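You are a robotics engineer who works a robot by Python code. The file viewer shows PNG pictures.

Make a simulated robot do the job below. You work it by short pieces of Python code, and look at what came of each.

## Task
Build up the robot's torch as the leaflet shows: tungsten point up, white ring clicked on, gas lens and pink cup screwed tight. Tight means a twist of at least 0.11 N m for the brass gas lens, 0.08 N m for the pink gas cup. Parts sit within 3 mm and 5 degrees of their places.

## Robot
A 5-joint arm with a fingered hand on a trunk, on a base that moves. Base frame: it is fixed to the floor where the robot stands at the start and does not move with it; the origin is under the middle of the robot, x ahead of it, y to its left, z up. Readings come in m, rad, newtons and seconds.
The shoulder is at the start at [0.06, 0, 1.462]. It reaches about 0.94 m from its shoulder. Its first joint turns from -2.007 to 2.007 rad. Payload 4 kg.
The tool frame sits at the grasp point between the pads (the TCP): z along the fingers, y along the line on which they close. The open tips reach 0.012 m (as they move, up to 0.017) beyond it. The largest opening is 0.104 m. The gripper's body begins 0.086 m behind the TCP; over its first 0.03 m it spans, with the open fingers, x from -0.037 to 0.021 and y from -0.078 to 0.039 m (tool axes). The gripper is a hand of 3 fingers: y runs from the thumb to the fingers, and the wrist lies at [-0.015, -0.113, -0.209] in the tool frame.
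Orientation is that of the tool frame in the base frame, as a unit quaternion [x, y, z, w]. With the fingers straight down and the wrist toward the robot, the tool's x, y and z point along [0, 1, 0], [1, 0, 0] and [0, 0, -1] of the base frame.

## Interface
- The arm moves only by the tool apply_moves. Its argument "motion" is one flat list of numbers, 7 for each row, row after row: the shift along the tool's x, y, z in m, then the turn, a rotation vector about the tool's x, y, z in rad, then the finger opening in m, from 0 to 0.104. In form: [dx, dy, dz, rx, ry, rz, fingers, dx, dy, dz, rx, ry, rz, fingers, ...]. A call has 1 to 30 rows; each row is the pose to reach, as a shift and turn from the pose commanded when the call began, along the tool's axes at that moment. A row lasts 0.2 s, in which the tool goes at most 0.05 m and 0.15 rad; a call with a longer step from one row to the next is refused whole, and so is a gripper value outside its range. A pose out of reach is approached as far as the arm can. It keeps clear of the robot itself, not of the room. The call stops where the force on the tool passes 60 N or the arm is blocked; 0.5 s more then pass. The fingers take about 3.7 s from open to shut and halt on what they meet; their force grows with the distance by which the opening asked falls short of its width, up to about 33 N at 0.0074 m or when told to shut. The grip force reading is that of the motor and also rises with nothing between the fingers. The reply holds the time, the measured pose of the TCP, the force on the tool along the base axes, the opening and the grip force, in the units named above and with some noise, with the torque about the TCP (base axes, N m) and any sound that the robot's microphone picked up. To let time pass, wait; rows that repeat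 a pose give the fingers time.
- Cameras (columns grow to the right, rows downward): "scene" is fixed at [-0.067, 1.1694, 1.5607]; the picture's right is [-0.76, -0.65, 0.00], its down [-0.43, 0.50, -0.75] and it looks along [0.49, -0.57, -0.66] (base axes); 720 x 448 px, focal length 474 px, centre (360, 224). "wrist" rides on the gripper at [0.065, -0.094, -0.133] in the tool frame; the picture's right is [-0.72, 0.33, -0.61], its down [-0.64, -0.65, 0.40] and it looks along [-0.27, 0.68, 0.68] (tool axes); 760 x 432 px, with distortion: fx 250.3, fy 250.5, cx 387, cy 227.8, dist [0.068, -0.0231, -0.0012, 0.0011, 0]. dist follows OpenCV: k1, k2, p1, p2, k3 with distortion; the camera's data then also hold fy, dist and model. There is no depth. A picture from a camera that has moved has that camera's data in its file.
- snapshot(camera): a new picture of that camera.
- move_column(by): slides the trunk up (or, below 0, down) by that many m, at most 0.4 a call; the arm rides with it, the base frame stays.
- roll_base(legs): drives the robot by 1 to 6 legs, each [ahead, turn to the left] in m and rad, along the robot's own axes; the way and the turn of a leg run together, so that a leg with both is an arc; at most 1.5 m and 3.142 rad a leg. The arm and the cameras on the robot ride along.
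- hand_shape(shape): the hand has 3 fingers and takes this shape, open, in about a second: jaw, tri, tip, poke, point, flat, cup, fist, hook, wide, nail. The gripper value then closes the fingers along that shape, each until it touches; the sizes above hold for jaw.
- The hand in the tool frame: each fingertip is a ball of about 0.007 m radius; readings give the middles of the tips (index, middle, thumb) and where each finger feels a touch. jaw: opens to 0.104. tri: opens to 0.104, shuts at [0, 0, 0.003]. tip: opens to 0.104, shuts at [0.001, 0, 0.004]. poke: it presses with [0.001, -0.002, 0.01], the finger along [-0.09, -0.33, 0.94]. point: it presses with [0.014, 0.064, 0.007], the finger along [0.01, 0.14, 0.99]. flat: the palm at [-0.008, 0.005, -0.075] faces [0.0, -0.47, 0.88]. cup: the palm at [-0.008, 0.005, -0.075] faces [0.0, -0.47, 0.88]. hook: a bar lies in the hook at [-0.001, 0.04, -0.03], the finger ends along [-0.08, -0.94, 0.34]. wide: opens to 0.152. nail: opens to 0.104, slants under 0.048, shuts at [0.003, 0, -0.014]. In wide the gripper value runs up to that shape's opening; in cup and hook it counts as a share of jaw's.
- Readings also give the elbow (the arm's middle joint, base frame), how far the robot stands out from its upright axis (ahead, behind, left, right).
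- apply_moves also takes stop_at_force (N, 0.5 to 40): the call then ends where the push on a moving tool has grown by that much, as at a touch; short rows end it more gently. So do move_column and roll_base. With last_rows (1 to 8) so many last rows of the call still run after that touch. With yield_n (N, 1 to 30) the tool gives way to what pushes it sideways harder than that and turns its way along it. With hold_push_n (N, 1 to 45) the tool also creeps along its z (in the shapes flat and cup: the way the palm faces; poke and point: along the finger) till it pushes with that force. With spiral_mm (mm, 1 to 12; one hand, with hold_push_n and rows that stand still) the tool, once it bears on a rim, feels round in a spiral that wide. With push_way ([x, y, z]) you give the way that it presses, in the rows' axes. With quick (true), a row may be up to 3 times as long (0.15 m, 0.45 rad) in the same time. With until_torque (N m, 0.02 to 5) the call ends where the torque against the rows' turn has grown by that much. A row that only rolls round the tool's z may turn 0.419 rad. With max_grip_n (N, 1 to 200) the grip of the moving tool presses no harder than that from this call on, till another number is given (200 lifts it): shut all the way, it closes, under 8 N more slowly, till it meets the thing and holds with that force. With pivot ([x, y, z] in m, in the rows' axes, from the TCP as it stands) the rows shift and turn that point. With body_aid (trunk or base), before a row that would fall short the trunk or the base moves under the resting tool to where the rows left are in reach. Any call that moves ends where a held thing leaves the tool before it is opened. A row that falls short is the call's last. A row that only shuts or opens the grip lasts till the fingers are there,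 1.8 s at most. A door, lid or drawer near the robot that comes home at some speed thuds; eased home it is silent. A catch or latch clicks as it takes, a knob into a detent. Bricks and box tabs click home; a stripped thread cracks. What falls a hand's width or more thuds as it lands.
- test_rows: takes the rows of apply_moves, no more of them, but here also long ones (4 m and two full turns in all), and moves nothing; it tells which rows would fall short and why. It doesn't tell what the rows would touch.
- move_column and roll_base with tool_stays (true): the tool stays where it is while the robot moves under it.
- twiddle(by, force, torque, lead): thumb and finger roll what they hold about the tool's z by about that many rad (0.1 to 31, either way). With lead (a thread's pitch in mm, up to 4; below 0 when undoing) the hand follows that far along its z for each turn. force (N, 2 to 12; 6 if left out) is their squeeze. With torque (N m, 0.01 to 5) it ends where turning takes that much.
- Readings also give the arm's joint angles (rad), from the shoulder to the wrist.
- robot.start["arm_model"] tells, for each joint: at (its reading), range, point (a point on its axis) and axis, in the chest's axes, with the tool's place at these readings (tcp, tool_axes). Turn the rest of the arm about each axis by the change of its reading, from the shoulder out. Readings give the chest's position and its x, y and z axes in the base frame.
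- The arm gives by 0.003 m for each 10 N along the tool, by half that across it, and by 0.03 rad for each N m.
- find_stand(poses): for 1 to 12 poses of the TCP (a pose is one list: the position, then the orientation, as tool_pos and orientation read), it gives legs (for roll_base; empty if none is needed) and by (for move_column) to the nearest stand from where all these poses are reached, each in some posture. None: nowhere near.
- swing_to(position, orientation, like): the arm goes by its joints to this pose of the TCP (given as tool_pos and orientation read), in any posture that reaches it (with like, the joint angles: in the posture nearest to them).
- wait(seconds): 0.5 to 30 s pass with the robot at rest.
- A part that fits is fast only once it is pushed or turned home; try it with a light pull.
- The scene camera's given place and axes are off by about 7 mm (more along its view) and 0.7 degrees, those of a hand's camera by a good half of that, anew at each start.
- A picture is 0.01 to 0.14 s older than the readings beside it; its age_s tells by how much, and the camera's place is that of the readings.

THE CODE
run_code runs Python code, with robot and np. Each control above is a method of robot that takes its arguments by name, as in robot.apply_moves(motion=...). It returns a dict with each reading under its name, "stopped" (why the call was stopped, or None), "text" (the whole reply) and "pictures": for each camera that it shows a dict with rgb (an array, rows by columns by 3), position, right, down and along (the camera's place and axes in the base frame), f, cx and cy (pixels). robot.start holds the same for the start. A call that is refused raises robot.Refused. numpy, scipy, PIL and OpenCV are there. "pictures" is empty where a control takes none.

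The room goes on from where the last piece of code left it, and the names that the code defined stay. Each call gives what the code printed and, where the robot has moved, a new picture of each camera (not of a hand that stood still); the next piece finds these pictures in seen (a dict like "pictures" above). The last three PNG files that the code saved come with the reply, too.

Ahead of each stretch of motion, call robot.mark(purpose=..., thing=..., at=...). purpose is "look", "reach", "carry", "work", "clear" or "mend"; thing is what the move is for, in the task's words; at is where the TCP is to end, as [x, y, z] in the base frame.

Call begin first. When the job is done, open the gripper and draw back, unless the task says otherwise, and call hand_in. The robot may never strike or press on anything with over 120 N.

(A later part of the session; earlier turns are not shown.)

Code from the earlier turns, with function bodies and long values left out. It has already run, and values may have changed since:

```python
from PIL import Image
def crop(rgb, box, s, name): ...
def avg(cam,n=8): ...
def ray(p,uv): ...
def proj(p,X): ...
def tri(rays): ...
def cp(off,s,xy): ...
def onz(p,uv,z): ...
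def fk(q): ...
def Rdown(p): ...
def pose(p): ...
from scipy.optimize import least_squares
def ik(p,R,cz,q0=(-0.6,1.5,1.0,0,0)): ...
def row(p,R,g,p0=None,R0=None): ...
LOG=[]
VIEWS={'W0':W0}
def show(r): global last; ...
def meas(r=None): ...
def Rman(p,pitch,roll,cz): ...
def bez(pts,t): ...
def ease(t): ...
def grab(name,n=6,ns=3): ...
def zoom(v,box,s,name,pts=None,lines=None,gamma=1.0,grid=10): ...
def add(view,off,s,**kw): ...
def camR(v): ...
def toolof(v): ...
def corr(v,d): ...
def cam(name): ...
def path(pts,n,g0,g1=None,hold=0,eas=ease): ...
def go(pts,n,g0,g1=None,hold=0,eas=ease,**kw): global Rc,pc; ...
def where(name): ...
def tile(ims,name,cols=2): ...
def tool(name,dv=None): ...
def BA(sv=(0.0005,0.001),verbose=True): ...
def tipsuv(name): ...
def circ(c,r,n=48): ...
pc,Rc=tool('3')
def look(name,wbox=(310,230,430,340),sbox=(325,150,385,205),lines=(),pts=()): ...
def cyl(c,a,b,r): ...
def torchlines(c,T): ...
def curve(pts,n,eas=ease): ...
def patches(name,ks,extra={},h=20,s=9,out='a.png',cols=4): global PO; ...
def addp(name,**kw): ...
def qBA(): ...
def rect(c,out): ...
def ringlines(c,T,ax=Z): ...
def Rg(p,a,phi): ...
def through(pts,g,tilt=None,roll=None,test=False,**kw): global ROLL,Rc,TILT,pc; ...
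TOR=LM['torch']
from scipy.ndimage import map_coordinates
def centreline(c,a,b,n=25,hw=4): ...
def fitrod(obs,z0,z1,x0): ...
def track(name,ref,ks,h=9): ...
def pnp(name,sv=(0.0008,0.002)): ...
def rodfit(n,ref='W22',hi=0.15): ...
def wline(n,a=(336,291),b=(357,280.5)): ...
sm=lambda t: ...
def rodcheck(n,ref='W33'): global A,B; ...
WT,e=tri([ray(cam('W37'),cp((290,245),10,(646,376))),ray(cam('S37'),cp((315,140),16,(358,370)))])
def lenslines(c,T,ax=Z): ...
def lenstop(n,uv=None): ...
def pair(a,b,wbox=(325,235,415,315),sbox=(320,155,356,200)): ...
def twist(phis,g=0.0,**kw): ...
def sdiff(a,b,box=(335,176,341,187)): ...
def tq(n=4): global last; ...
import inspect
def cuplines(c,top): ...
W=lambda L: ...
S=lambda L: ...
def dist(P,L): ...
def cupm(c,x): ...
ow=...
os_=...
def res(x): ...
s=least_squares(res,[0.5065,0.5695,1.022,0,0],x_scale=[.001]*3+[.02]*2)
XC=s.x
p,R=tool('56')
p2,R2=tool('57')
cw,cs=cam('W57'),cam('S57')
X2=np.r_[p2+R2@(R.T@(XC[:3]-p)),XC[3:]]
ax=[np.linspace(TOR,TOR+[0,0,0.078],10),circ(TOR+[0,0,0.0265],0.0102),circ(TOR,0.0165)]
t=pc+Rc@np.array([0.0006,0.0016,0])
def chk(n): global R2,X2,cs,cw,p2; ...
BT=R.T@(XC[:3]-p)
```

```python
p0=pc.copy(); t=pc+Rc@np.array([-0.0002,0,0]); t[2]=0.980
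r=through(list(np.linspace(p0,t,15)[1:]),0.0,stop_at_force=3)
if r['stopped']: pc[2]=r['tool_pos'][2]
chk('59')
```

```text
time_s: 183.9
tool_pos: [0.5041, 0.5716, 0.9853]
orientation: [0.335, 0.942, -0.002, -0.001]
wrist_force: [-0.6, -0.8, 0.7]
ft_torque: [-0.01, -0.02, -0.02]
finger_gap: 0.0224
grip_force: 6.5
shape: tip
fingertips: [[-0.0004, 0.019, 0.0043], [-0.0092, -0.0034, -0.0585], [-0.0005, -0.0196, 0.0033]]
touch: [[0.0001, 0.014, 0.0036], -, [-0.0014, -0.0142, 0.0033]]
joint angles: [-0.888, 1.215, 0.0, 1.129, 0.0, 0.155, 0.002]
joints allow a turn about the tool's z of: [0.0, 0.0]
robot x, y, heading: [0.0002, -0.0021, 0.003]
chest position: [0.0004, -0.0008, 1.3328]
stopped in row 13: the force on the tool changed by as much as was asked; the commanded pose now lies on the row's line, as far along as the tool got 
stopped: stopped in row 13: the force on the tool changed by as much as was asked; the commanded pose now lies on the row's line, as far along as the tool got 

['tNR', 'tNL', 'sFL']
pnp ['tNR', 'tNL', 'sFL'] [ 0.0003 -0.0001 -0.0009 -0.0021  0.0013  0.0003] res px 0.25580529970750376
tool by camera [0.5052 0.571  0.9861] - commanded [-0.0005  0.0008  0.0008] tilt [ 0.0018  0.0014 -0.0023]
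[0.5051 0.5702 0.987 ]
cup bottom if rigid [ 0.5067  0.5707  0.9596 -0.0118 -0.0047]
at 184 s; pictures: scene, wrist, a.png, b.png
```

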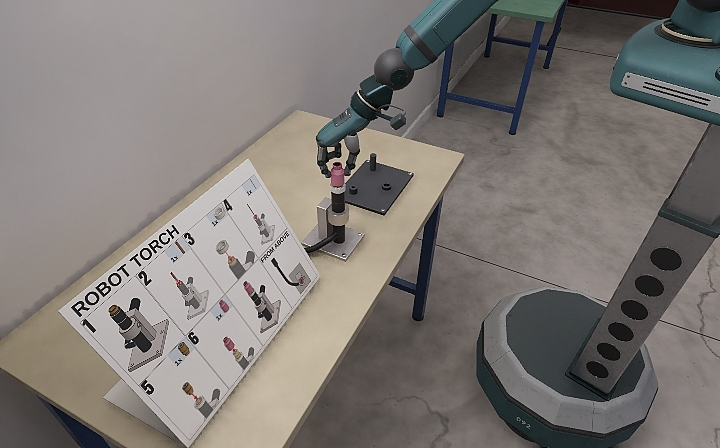

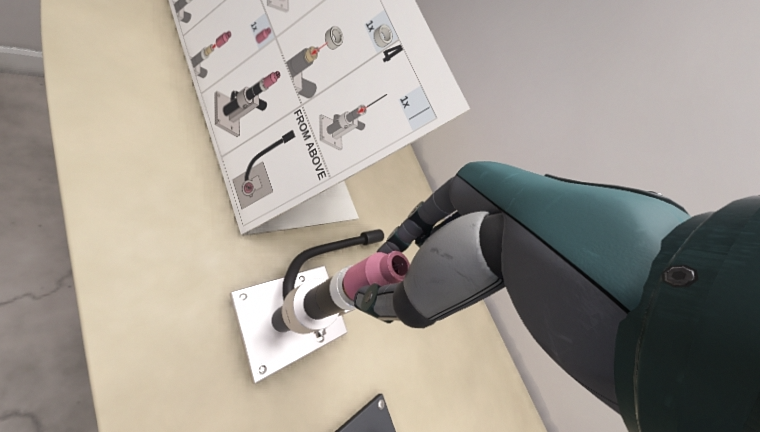

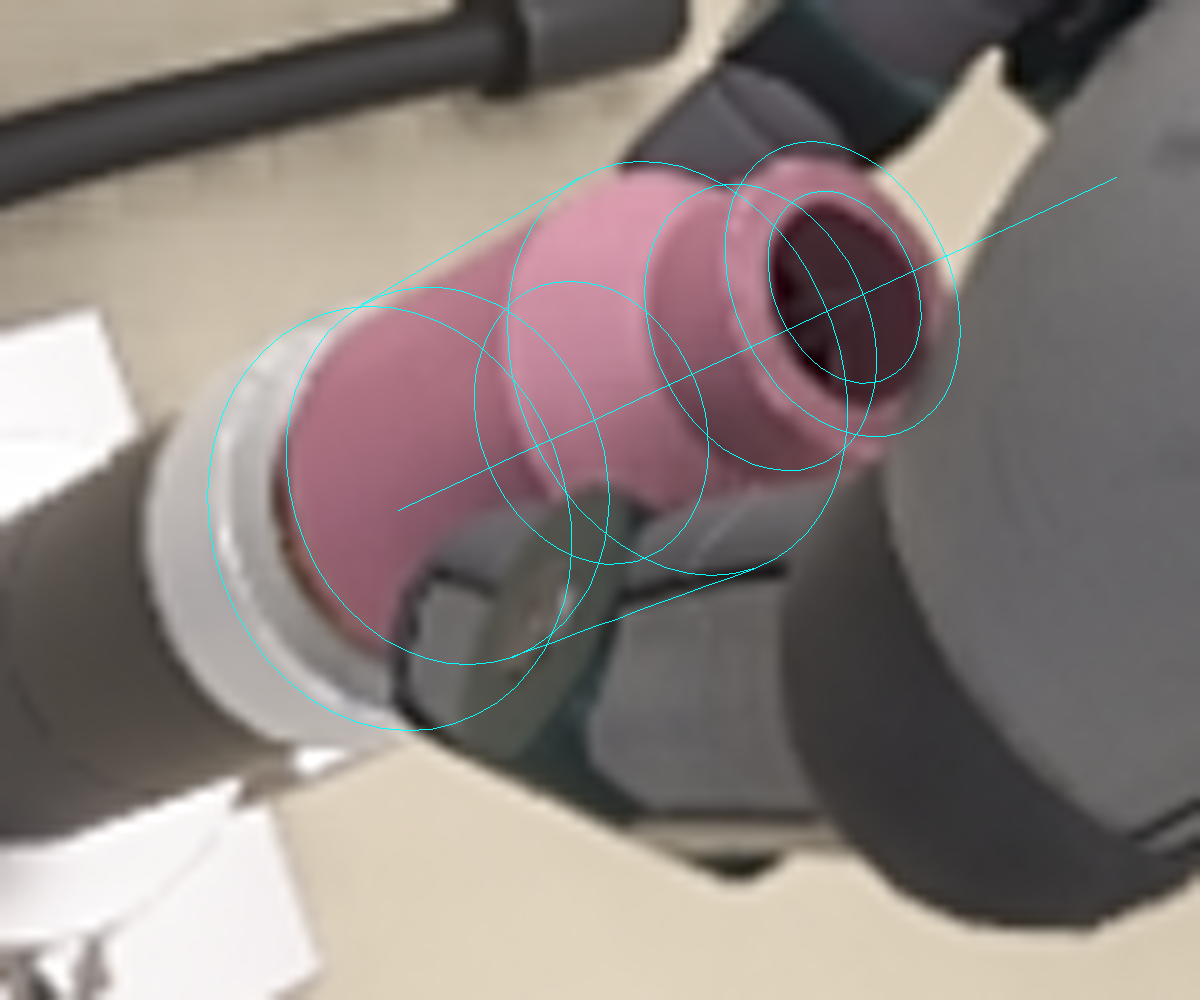

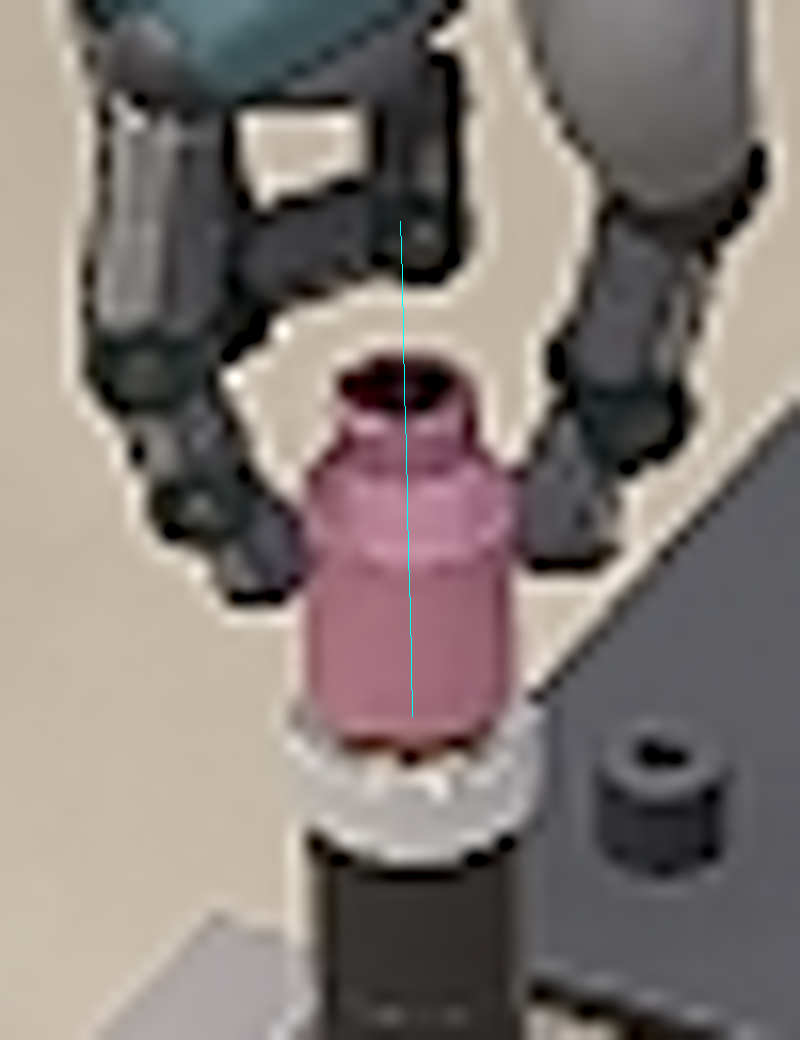

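```python
for L in LOG:
    t=L['text'].split('\n')[-1]
    if 'roll' in t: print(L['time_s'],L['tool_pos'],t)
robot.mark(purpose="work",thing="pink gas cup",at=[0.5055,0.570,0.980])
r=show(robot.twiddle(by=31,force=9,torque=0.11,lead=1.5)); pc[2]=r['tool_pos'][2]+0.001
chk('60')
```

```text
152.8 [0.506, 0.5701, 0.9749] stopped: the wrist has no room to roll
time_s: 228.5
tool_pos: [0.5056, 0.5721, 0.9817]
orientation: [0.335, 0.942, -0.001, 0.0]
wrist_force: [0.2, 0.0, 0.4]
mean force: [-0.86, 0.0, -0.05]
ft_torque: [0.03, 0.03, -0.02]
finger_gap: 0.0247
grip_force: 8.8
shape: tip
fingertips: [[0.0004, 0.0178, 0.0042], [-0.0083, -0.0043, -0.0569], [-0.0002, -0.0198, 0.0033]]
touch: [[-0.0007, 0.0137, 0.0038], -, [-0.0008, -0.0152, 0.0031]]
joint angles: [-0.888, 1.223, 0.0, 1.121, 0.0, 0.154, 0.002]
robot x, y, heading: [0.0002, -0.0021, 0.003]
chest position: [0.0004, -0.0005, 1.3328]
fingers rolled: 14.329
strokes: 20
stopped: the wrist has no room to roll 
stopped: the wrist has no room to roll 

['tNR', 'tNL', 'sFL']
pnp ['tNR', 'tNL', 'sFL'] [-0.0001 -0.0004 -0.0016 -0.0018  0.0001  0.0005] res px 0.25559858823908144
tool by camera [0.506  0.5715 0.982 ] - commanded [ 0.0003  0.0014 -0.0007] tilt [ 0.0015  0.0001 -0.0022]
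[0.5049 0.571  0.983 ]
cup bottom if rigid [ 0.5065  0.5715  0.9556 -0.0118 -0.0047]
at 229 s; pictures: scene, wrist, a.png, b.png
```

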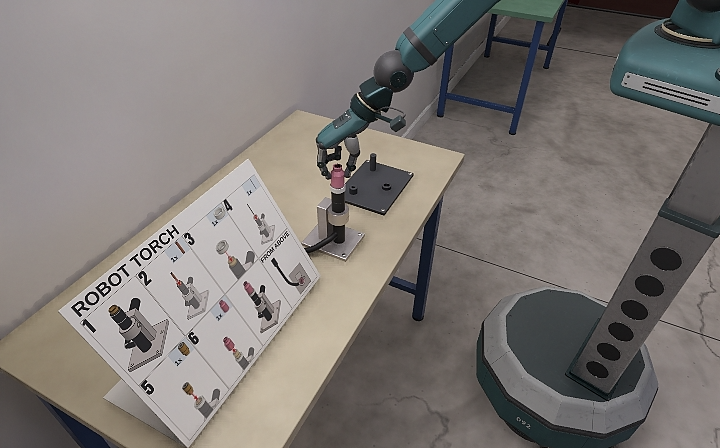

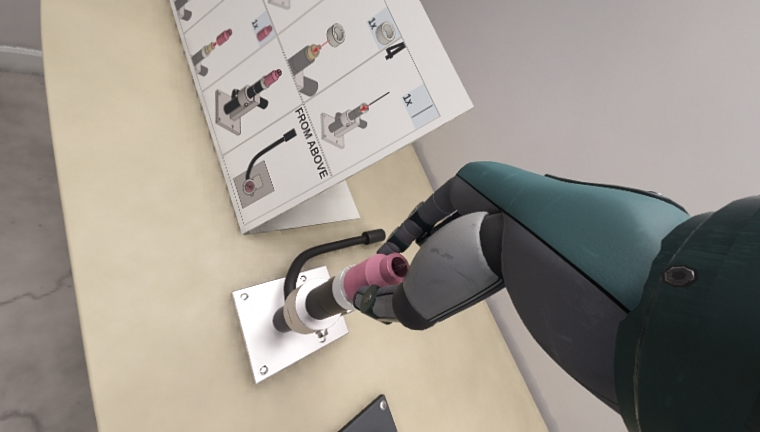

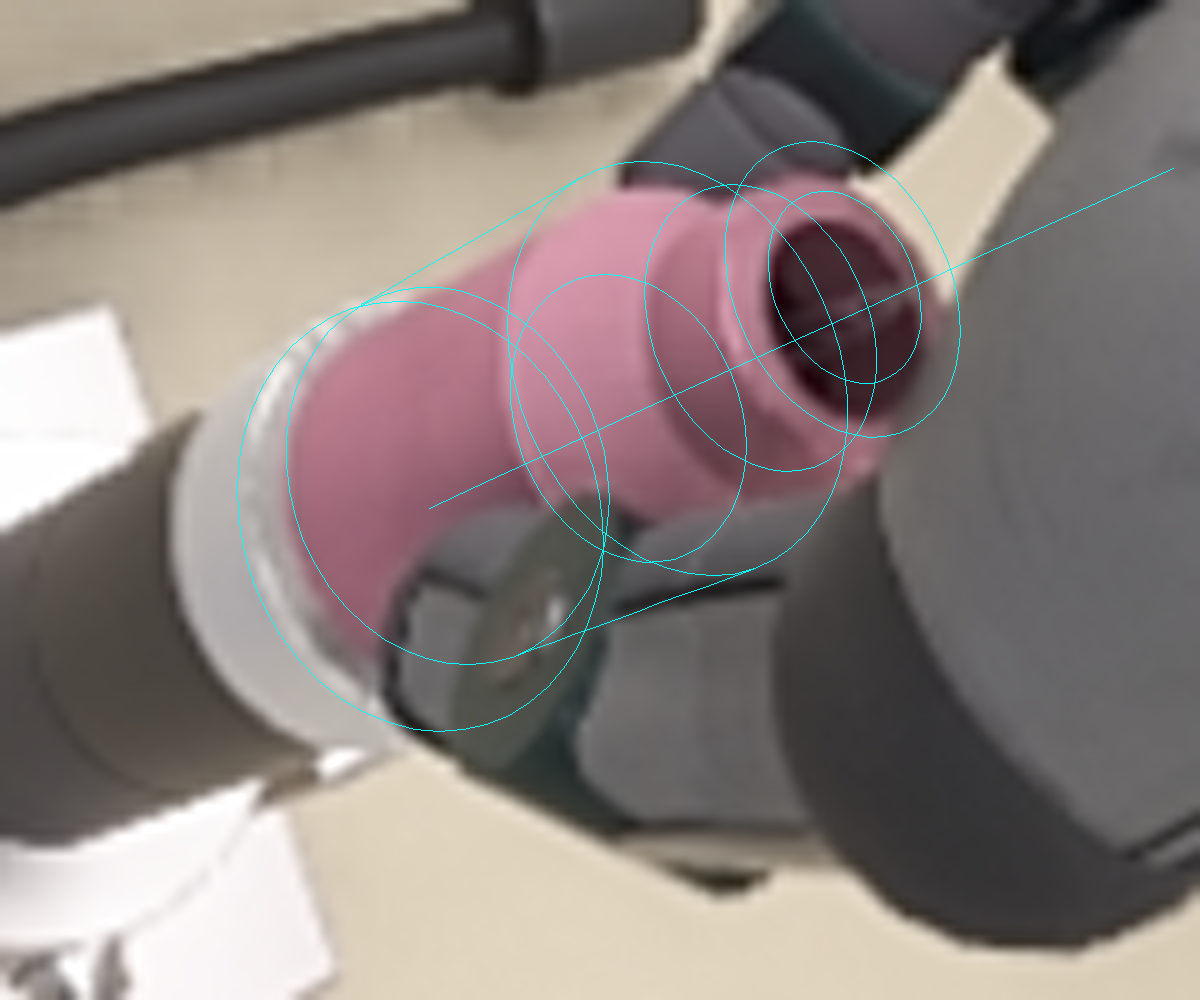

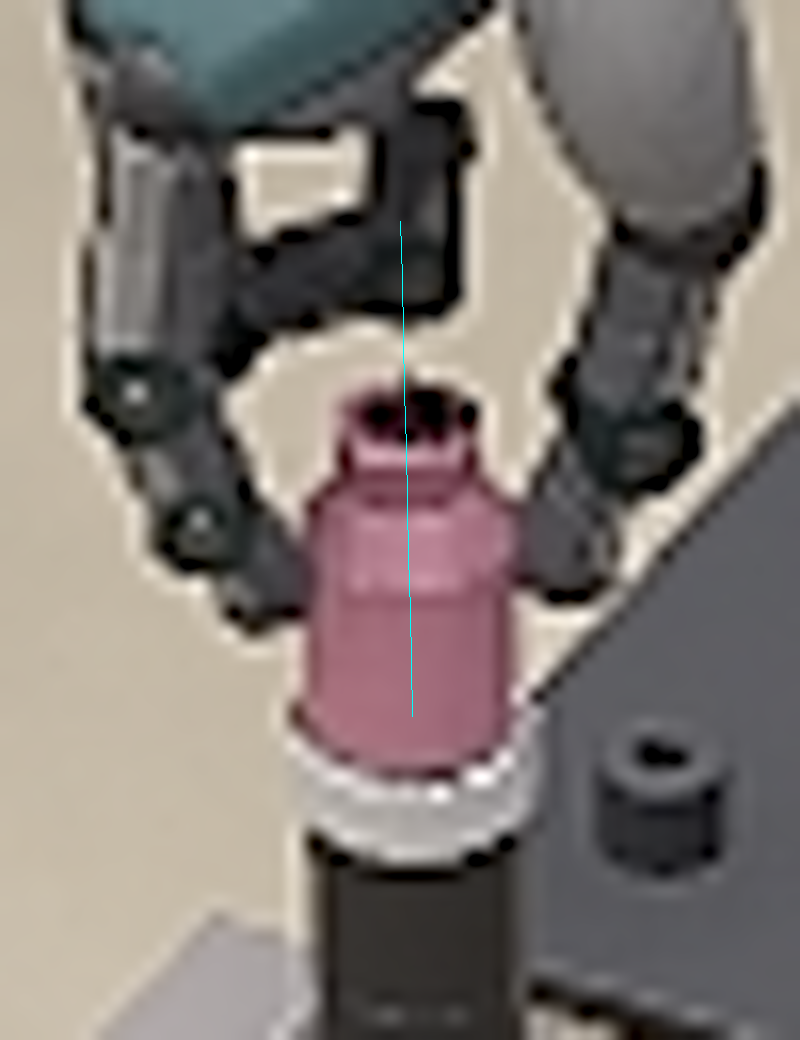

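```python
for L in LOG:
    if 152<L['time_s']<167: print(L['time_s'],L['joint angles'][-1],L['ft_torque'],L['grip_force'],L['wrist_force'])
PIN=np.array([-0.0006,-0.0007,0.0036]); PV=pc+Rc@PIN
r=twist([0,0.04,0.10,0.16,0.22,0.27,0.30],max_grip_n=20)
T=tq(4)
```

```text
152.8 0.0 [-0.02, -0.01, 0.01] 4.2 [-0.9, -1.0, 0.1]
153.9 0.0 [-0.03, 0.0, 0.03] 11.7 [-1.6, -1.1, -0.1]
155.4 0.098 [0.01, -0.02, 0.03] 20.1 [-1.2, -2.5, -0.8]
156.7 0.251 [-0.01, -0.04, 0.06] 19.8 [1.3, -2.5, 0.2]
158.0 0.429 [0.01, -0.02, 0.06] 19.5 [-0.6, -2.2, -0.6]
161.8 0.428 [0.03, -0.01, 0.1] 32.5 [-0.3, -1.7, 0.0]
163.1 0.576 [0.01, -0.03, 0.14] 33.0 [-1.8, -3.6, 0.2]
time_s: 230.4
tool_pos: [0.5046, 0.5732, 0.9806]
orientation: [0.448, 0.89, 0.04, -0.081]
wrist_force: [-3.1, 1.0, 0.5]
ft_torque: [-0.04, -0.01, 0.18]
finger_gap: 0.0208
grip_force: 20.0
shape: tip
fingertips: [[0.002, 0.0168, 0.0038], [-0.0082, -0.0026, -0.0577], [-0.0036, -0.0185, 0.0036]]
touch: [[-0.0002, 0.0136, 0.004], -, [-0.0031, -0.0142, 0.0027]]
joint angles: [-0.876, 1.213, 0.0, 1.169, 0.0, 0.094, 0.297]
joints allow a turn about the tool's z of: [0.0, 0.0]
robot x, y, heading: [0.0002, -0.0021, 0.003]
chest position: [0.0001, -0.0003, 1.3328] 
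stopped: None 

tz [0.18 0.32 0.25 0.26] mean [ 0.01   -0.02    0.2525] F [-2.7925  1.4675  0.0275] grip 20.1 gap 0.0218 
 [[0.0008, 0.0171, 0.0039], [-0.0082, -0.0026, -0.0577], [0.0002, -0.0186, 0.0028]] [[-0.0015, 0.0142, 0.0023], None, [0.0006, -0.0149, 0.0033]]
at 232 s; pictures: scene, wrist
```

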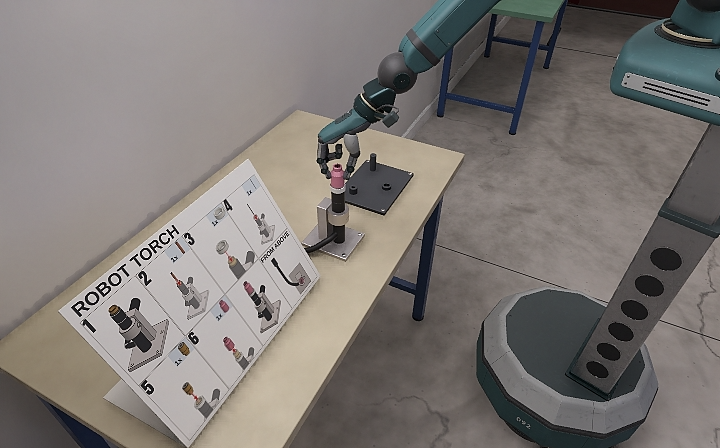

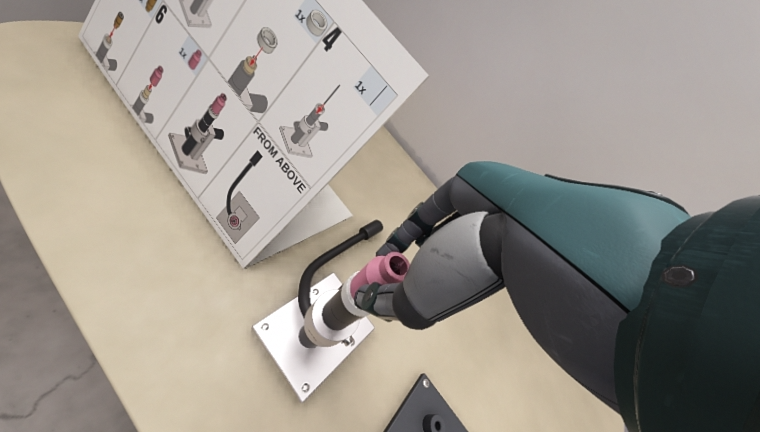

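```python
print(last['text'])
end=np.array([0.47,0.50,1.11])
robot.mark(purpose="clear",thing="pink gas cup",at=list(end))
p0=pc.copy()
pts=[p0,p0+[0,0,0.003],p0+[0,0,0.012],p0+[0,0,0.026],p0+[0,0,0.044]]
pts+=[bez([pts[-1],p0+[0,0,0.10],end],t) for t in (0.2,0.42,0.62,0.79,0.91,0.98,1.0)]
print(np.linalg.norm(np.diff(pts,axis=0),axis=1))
r=through(pts,[0.046,0.048]+[0.05]*10,roll=[0.3,0.3,0.3,0.29,0.27,0.23,0.18,0.12,0.07,0.03,0.01,0.0],tilt=0.006)
grab('61',n=8,ns=8); print(track('W61','W37',['tNR','tNL','sFL'])); pnp('W61')
cw,cs=cam('W61'),cam('S61')
u=proj(cw,TOR+[0,0,0.02])[0].astype(int); wb=(u[0]-45,u[1]-40,u[0]+45,u[1]+40)
XS=np.r_[TOR,0,0]
tile([zoom(cw,wb,9,None,gamma=0.8),zoom(cw,wb,9,None,lines=list(cupm(cw,XS).values()),pts=proj(cw,WT),gamma=0.8)],'a.png',2)
tile([zoom(cs,(320,155,356,205),20,None,gamma=0.8),zoom(cs,(320,155,356,205),20,None,lines=list(cupm(cs,XS).values()),pts=proj(cs,WT),gamma=0.8)],'b.png',2)
```

```text
time_s: 232.4
tool_pos: [0.504, 0.5734, 0.9823]
orientation: [0.446, 0.89, 0.04, -0.081]
wrist_force: [-2.6, 2.1, 0.4]
mean force: [-2.84, 1.41, 0.1]
ft_torque: [0.03, -0.01, 0.26]
finger_gap: 0.0218
grip_force: 20.1
shape: tip
fingertips: [[0.0008, 0.0171, 0.0039], [-0.0082, -0.0026, -0.0577], [0.0002, -0.0186, 0.0028]]
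touch: [[-0.0015, 0.0142, 0.0023], -, [0.0006, -0.0149, 0.0033]]
joint angles: [-0.878, 1.213, 0.0, 1.169, 0.0, 0.094, 0.295]
elbow: [0.2749, 0.2541, 1.4177]
trunk travel left (down, up): [-0.845, 0.145]
robot x, y, heading: [0.0002, -0.0021, 0.003]
stands out: [0.56, 0.286, 0.605, 0.326]
chest position: [0.001, 0.0007, 1.3327]
chest axes: [[1.0, 0.0, 0.0002], [0.0, 1.0, -0.0006], [-0.0002, 0.0006, 1.0]]
[0.003  0.009  0.014  0.018  0.0215 0.0233 0.0232 0.0224 0.0177 0.0111 0.0033]
time_s: 236.0
tool_pos: [0.4692, 0.5022, 1.1082]
orientation: [0.347, 0.938, 0.0, 0.001]
wrist_force: [1.1, 0.6, -0.3]
ft_torque: [0.02, 0.01, 0.0]
finger_gap: 0.0496
grip_force: 0.1
shape: tip
fingertips: [[-0.0003, 0.0317, 0.0044], [-0.0095, -0.0028, -0.0469], [0.0005, -0.0329, 0.0025]]
joint angles: [-0.862, 0.77, 0.0, 1.614, 0.0, 0.112, -0.002]
joints allow a turn about the tool's z of: [0.0, 0.0]
robot x, y, heading: [0.0002, -0.0021, 0.003]
chest position: [-0.0004, 0.0006, 1.3333] 
stopped: None 

['tNR', 'tNL', 'sFL']
pnp ['tNR', 'tNL', 'sFL'] [-0.0001  0.0001 -0.0001  0.0005 -0.0008 -0.0014] res px 0.16369706097162862
at 236 s; pictures: scene, wrist, a.png, b.png
```

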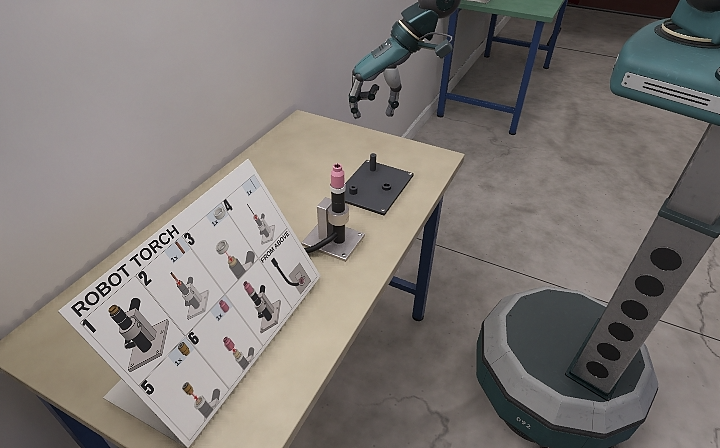

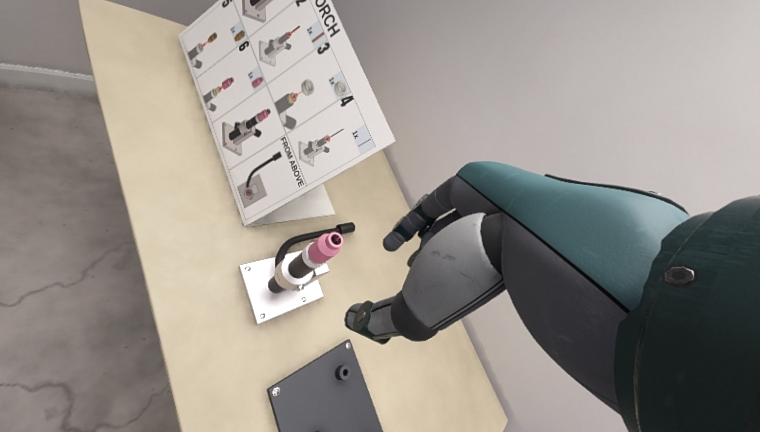

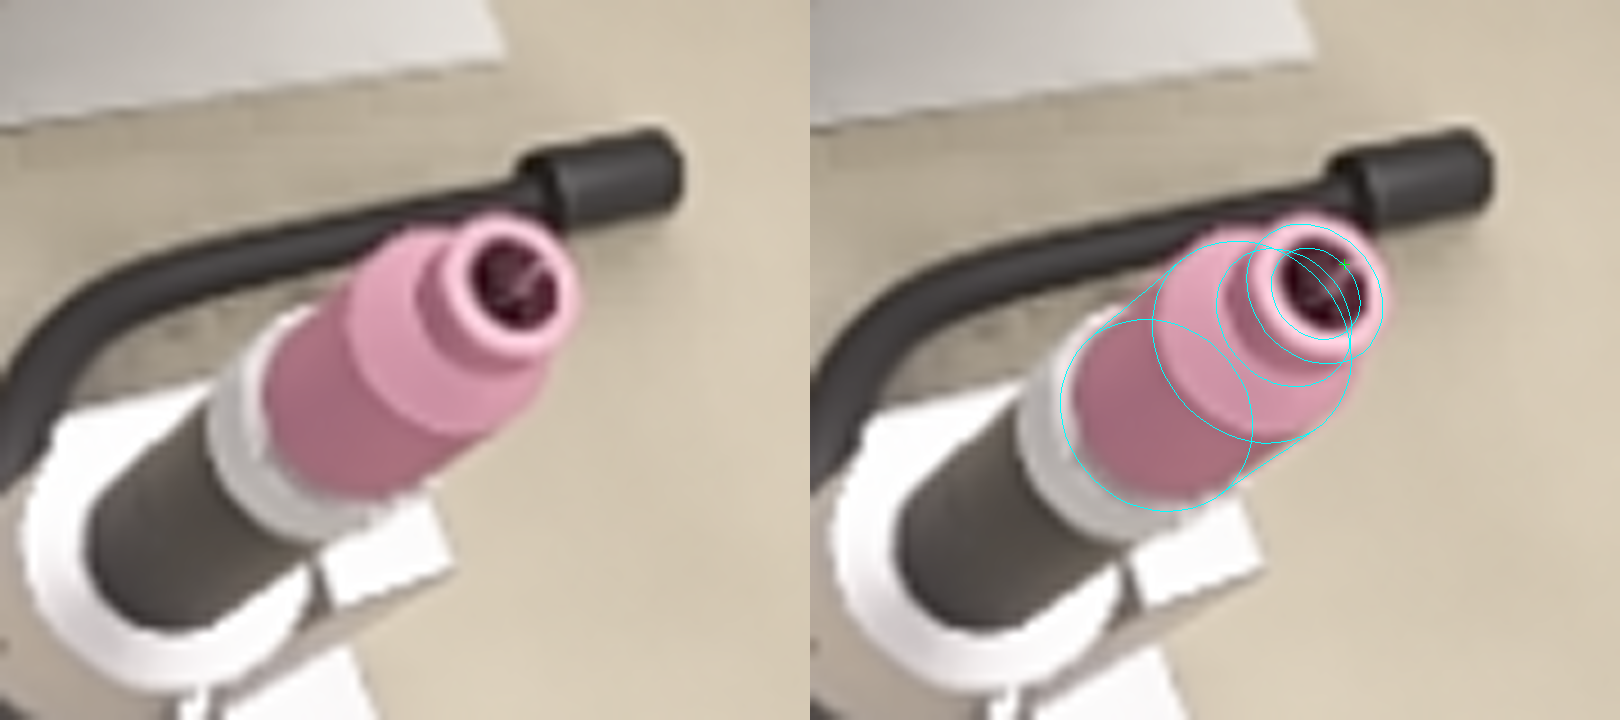

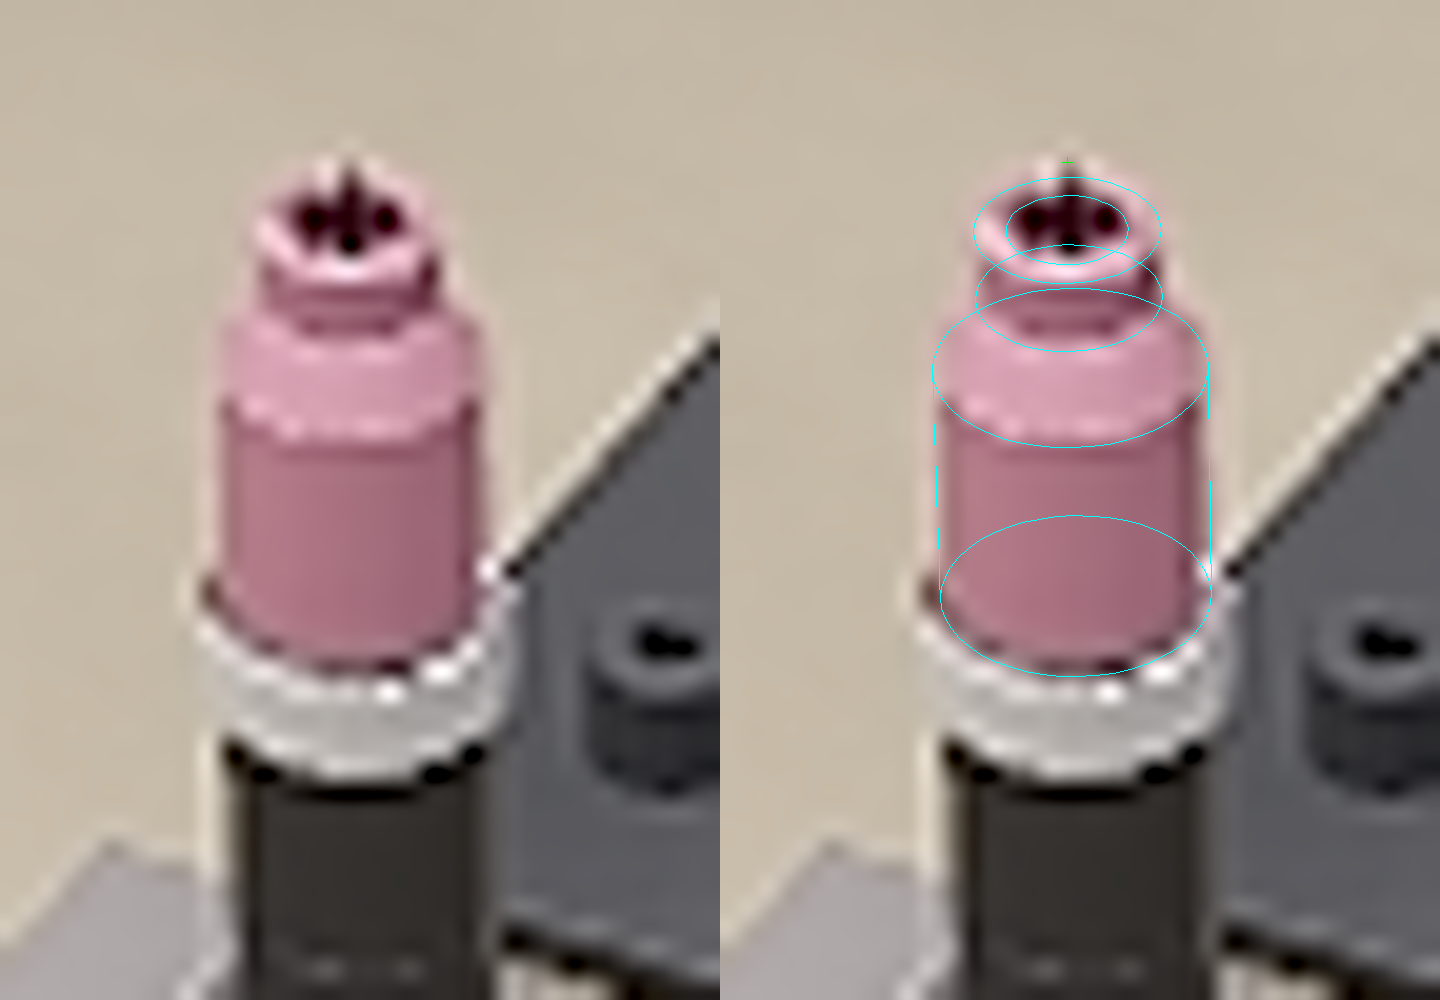

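```python
tile([zoom(VIEWS['W'+k],(322,258,362,316),16,None,gamma=1.3) for k in ('58','59','60')],'a.png',3)
tile([zoom(VIEWS['S'+k],(326,160,350,200),22,None,gamma=1.2) for k in ('56','59','61')],'b.png',3)
tile([zoom(VIEWS['W53'],(150,140,215,230),10,None,gamma=1.0),zoom(VIEWS['S61'],(235,275,287,340),13,None,gamma=1.0)],'c.png',2)
for L in LOG:
    if 'strokes' in L['text'] or 'sound' in L['text'] or 'heard' in L['text']: print(L['time_s'],L['tool_pos'],L['text'].split('\n')[-3:])
i=[k for k,L in enumerate(LOG) if 'strokes' in L['text']][0]; print(LOG[i-1]['tool_pos'],LOG[i-1]['time_s'])
```

```text
35.9 [0.5068, 0.57, 0.952] ['chest position: [-0.0011, 0.0002, 1.3327]', 'chest axes: [[1.0, 0.0, 0.0004], [0.0, 1.0, 0.0003], [-0.0004, -0.0003, 1.0]]', 'heard: snap']
109.8 [0.5058, 0.5717, 0.9781] ['chest axes: [[1.0, 0.0, 0.0], [0.0, 1.0, -0.0002], [0.0, 0.0002, 1.0]]', 'fingers rolled: 6.266', 'strokes: 9']
152.8 [0.506, 0.5701, 0.9749] ['fingers rolled: 13.404', 'strokes: 18', 'stopped: the wrist has no room to roll']
228.5 [0.5056, 0.5721, 0.9817] ['fingers rolled: 14.329', 'strokes: 20', 'stopped: the wrist has no room to roll']
[0.5075, 0.5692, 0.9789] 91.3
at 236 s; pictures: a.png, b.png, c.png
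```

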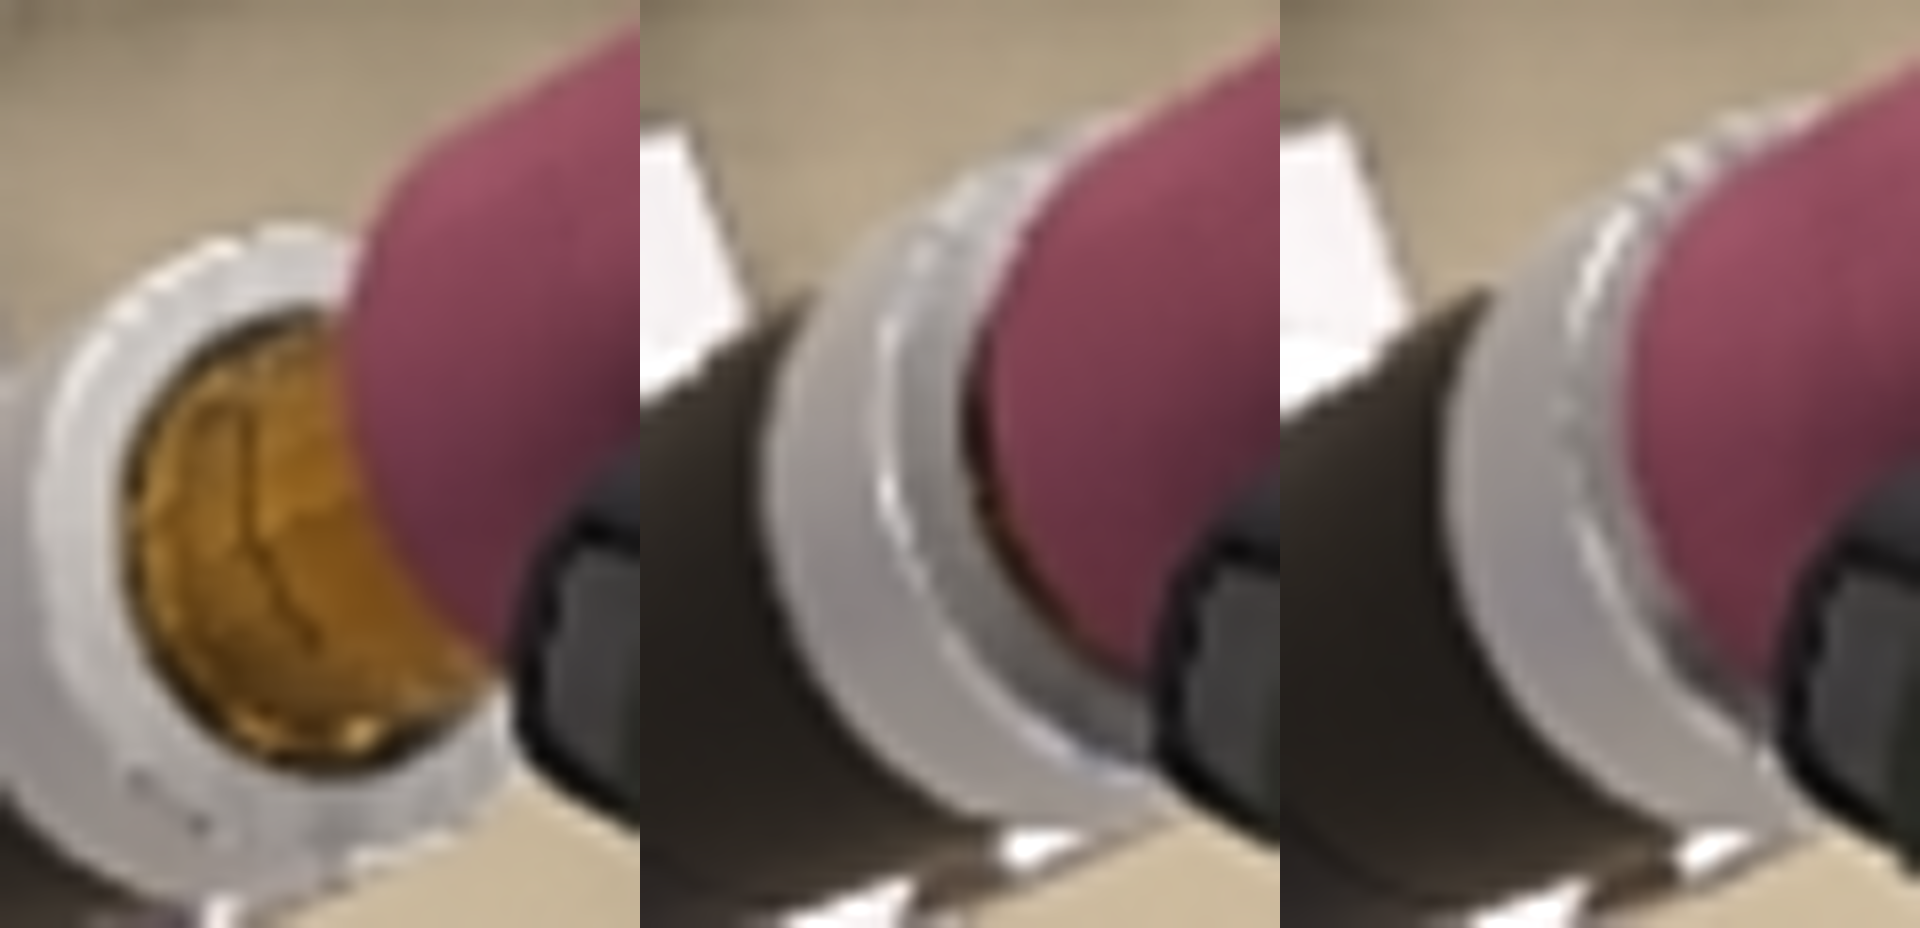

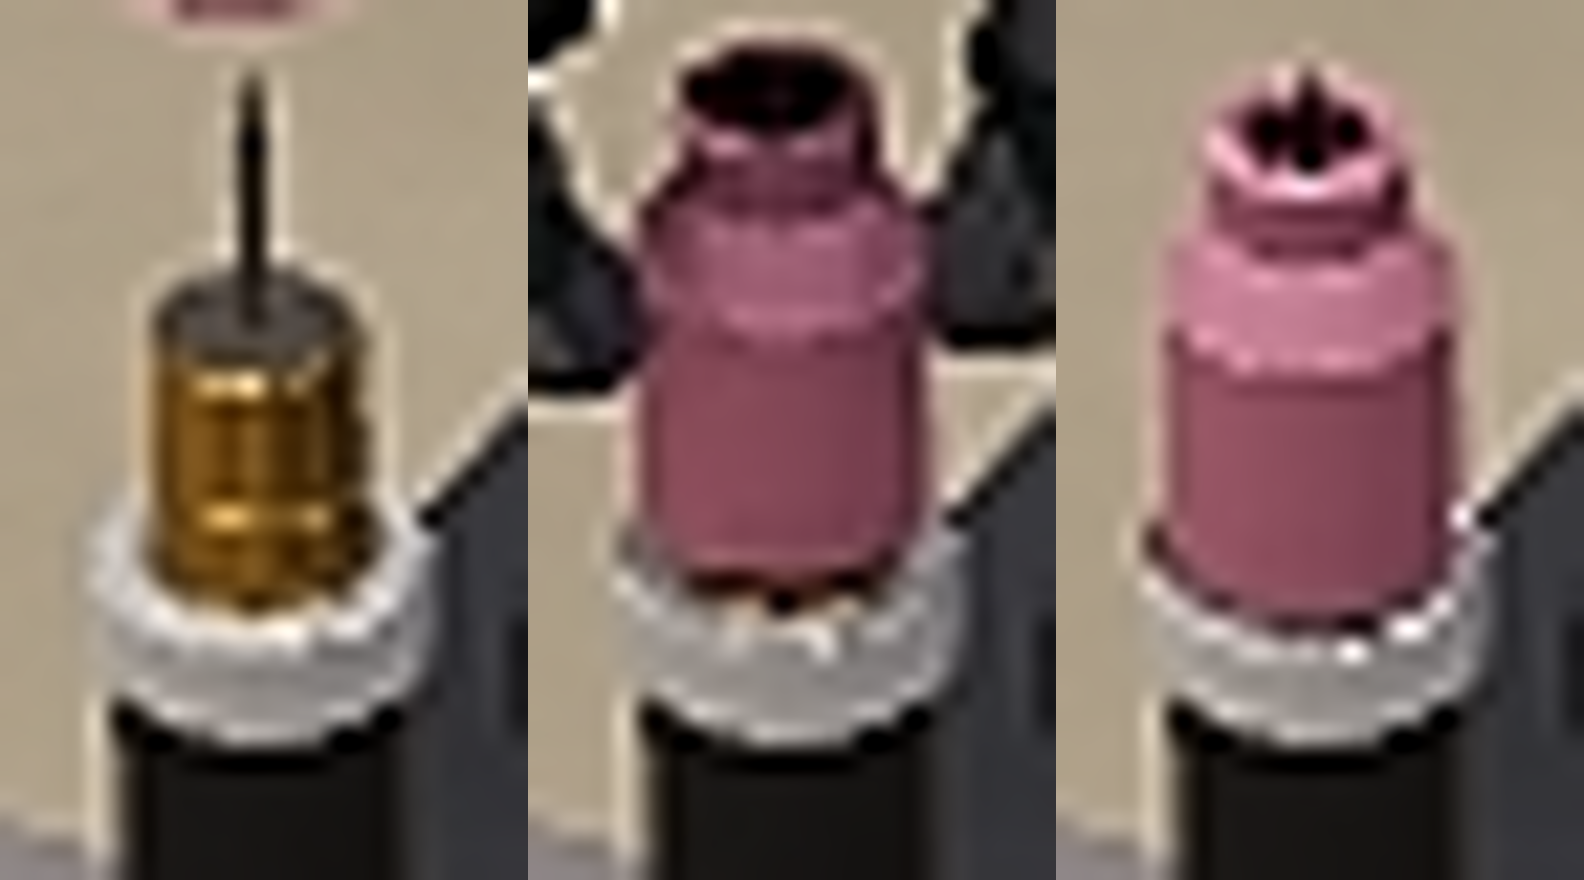

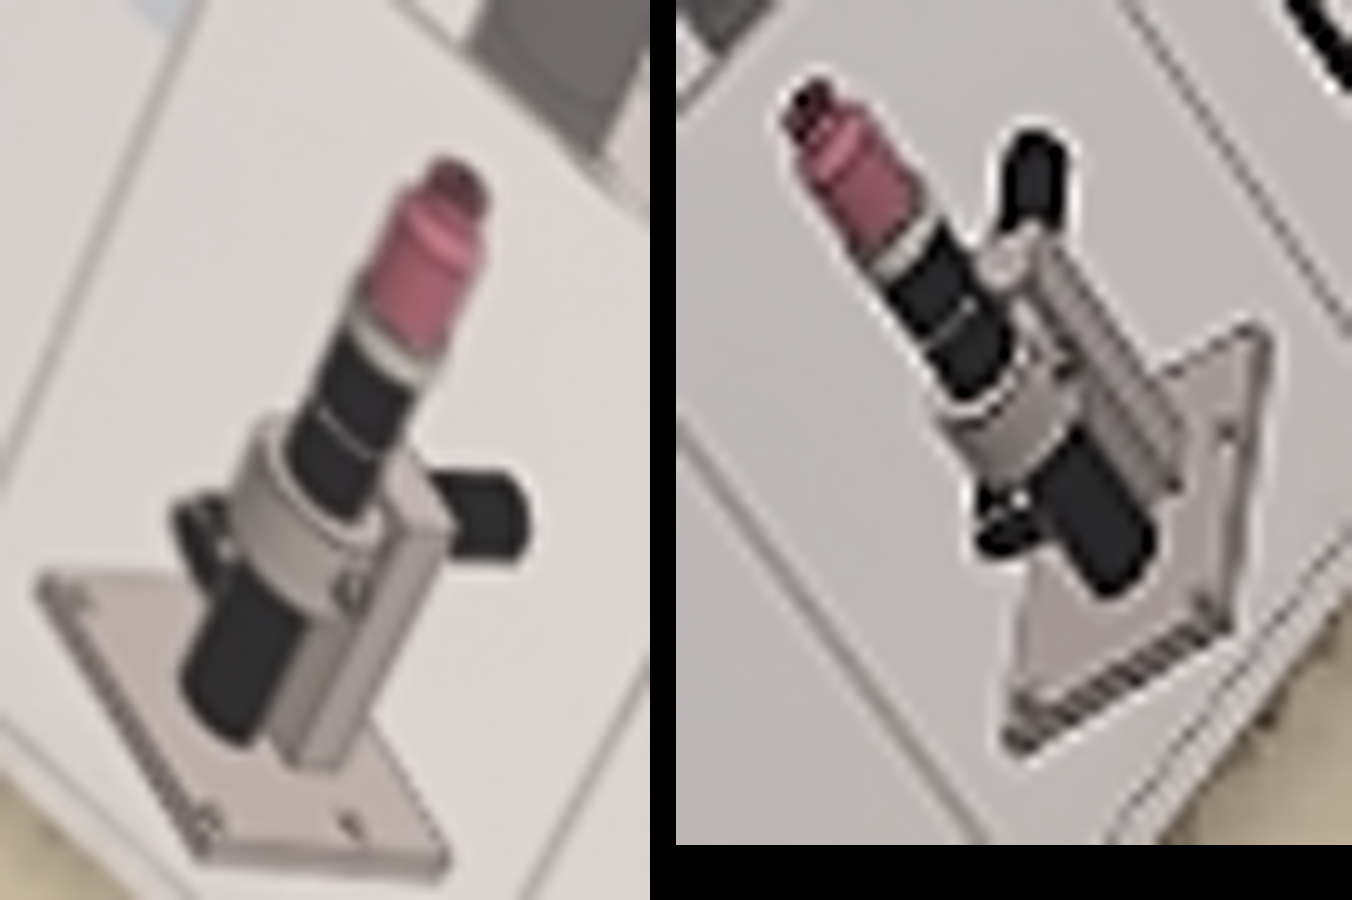

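```python
def edge(c,P,N,feat,sgn=0,h=2.0):
    # subpixel edge along normals N at pixels P
    im=feat(c['rgb'].astype(float)); ts=np.arange(-h,h+.01,.1); out=[]
    for p_,n_ in zip(P,N):
        f=lambda t:map_coordinates(im,[(p_[1]-0.5+t*n_[1]),(p_[0]-0.5+t*n_[0])],order=3)
        g=f(ts+0.5)-f(ts-0.5); g=np.abs(g) if sgn==0 else sgn*g
        out.append(p_+ts[np.argmax(g)]*n_)
    return np.array(out)
def arc(c,C,r,a0,a1,n=9):
    v=c['position']-C; a=np.arctan2(v[1],v[0])+np.radians(np.linspace(a0,a1,n)); D=np.stack([np.cos(a),np.sin(a),0*a],1); T=np.stack([-np.sin(a),np.cos(a),0*a],1)
    P=proj(c,C+r*D); t=proj(c,C+r*D+1e-4*T)-P; t/=np.linalg.norm(t,axis=1)[:,None]; N=np.c_[t[:,1],-t[:,0]]
    N*=np.sign(((proj(c,C+(r+1e-4)*D)-P)*N).sum(1))[:,None]
    return P,N
G=lambda a:a[...,1]
def fitc(c,P,C,r=None):
    # circle on a vertical line through C (free sideways shift, height, radius)
    v=c['position']-C; u=np.cross([0,0,1],v); u/=np.linalg.norm(u)
    def f(x):
        Q=np.array([onz(c,q,x[1]) for q in P]); return (np.linalg.norm((Q-C-u*x[0])[:,:2],axis=1)-(r or x[2]))*1000
    s=least_squares(f,[0,C[2],r or 0.015],x_scale=0.001); return np.round(s.x*1000,2),round(float(np.std(s.fun)),2)
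at=lambda z:np.r_[TOR[:2],z]
for n in ('56','57','58','59','60','61'):
    c=cam('W'+n)
    P=edge(c,*arc(c,at(0.9425),0.0165,-55,55),G,-1); print(n,'ring bottom',fitc(c,P,at(0.9425),0.0165))
    if n in('57','58'):
        P=edge(c,*arc(c,at(0.9524),0.0115,-80,80,13),G,1); print(n,'ring inner top',fitc(c,P,at(0.9524)))
    if n in('59','60','61'):
        z=0.959 if n=='59' else 0.9545
        a0,a1=(-80,80) if n=='61' else (-75,20)
        Pm,N=arc(c,at(z),0.0142,a0,a1,13)
        if n!='61' and Pm[:,1].max()>301.5: Pm,N=arc(c,at(z),0.0142,-a1,-a0,13)
        P=edge(c,Pm,N,G,1); print(n,'cup bottom',fitc(c,P,at(z)),fitc(c,P,at(z),0.0142))
c=cam('W61'); P=edge(c,*arc(c,at(1.0008),0.00635,-140,140,15),G,1); print('hole',fitc(c,P,at(1.0008)))
c=cam('W54'); C=np.r_[0.612,0.3398,0.791]; P=edge(c,*arc(c,C,0.0142,-75,75,13),lambda a:a[...,0],-1); print('on tray bottom',fitc(c,P,C),fitc(c,P,C,0.0142))
C[2]=0.838; P=edge(c,*arc(c,C,0.00635,-170,170,15),G,1); print('on tray hole',fitc(c,P,C))
print('tip/hole', tri([ray(cam('W61'),np.array([515,286])/9+wb[:2]),ray(cam('S61'),np.array([349,218])/20+[320,155])]))
```

```text
56 ring bottom (array([  0.75, 942.74,  16.5 ]), 0.6)
57 ring bottom (array([ -0.14, 942.79,  16.5 ]), 0.24)
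57 ring inner top (array([ -0.22, 954.34,  12.16]), 0.16)
58 ring bottom (array([ -0.27, 942.99,  16.5 ]), 0.12)
58 ring inner top (array([ -0.15, 954.13,  12.1 ]), 0.06)
59 ring bottom (array([  0.46, 942.42,  16.5 ]), 0.41)
59 cup bottom (array([  0.52, 957.63,  14.17]), 0.26) (array([  0.53, 957.68,  14.2 ]), 0.26)
60 ring bottom (array([  0.41, 942.14,  16.5 ]), 0.41)
60 cup bottom (array([  3.4 , 963.17,  20.11]), 0.78) (array([ -0.03, 954.22,  14.2 ]), 0.95)
61 ring bottom (array([  0.79, 942.32,  16.5 ]), 0.83)
61 cup bottom (array([  0.1 , 952.76,  13.88]), 0.6) (array([  0.1 , 953.49,  14.2 ]), 0.61)
hole (array([  -0.25, 1002.  ,    6.52]), 0.14)
on tray bottom (array([ -0.18, 794.56,  15.14]), 0.4) (array([ -0.18, 792.26,  14.2 ]), 0.5)
on tray hole (array([ -0.12, 837.96,   6.55]), 0.06)
tip/hole (array([0.5058, 0.5696, 1.0013]), [0.0003, 0.0003])
at 236 s; pictures: none, as the robot has not moved
```

```python
tile([zoom(VIEWS['S'+k],(40,100,480,448),2,None) for k in ('0','61')],'a.png',2)
d=np.abs(VIEWS['S0']['rgb'].astype(float)-VIEWS['S61']['rgb'].astype(float))
Image.fromarray(np.clip(d*4,0,255).astype(np.uint8)).resize((1440,896)).save('b.png')
```

```text
at 236 s; pictures: a.png, b.png
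```

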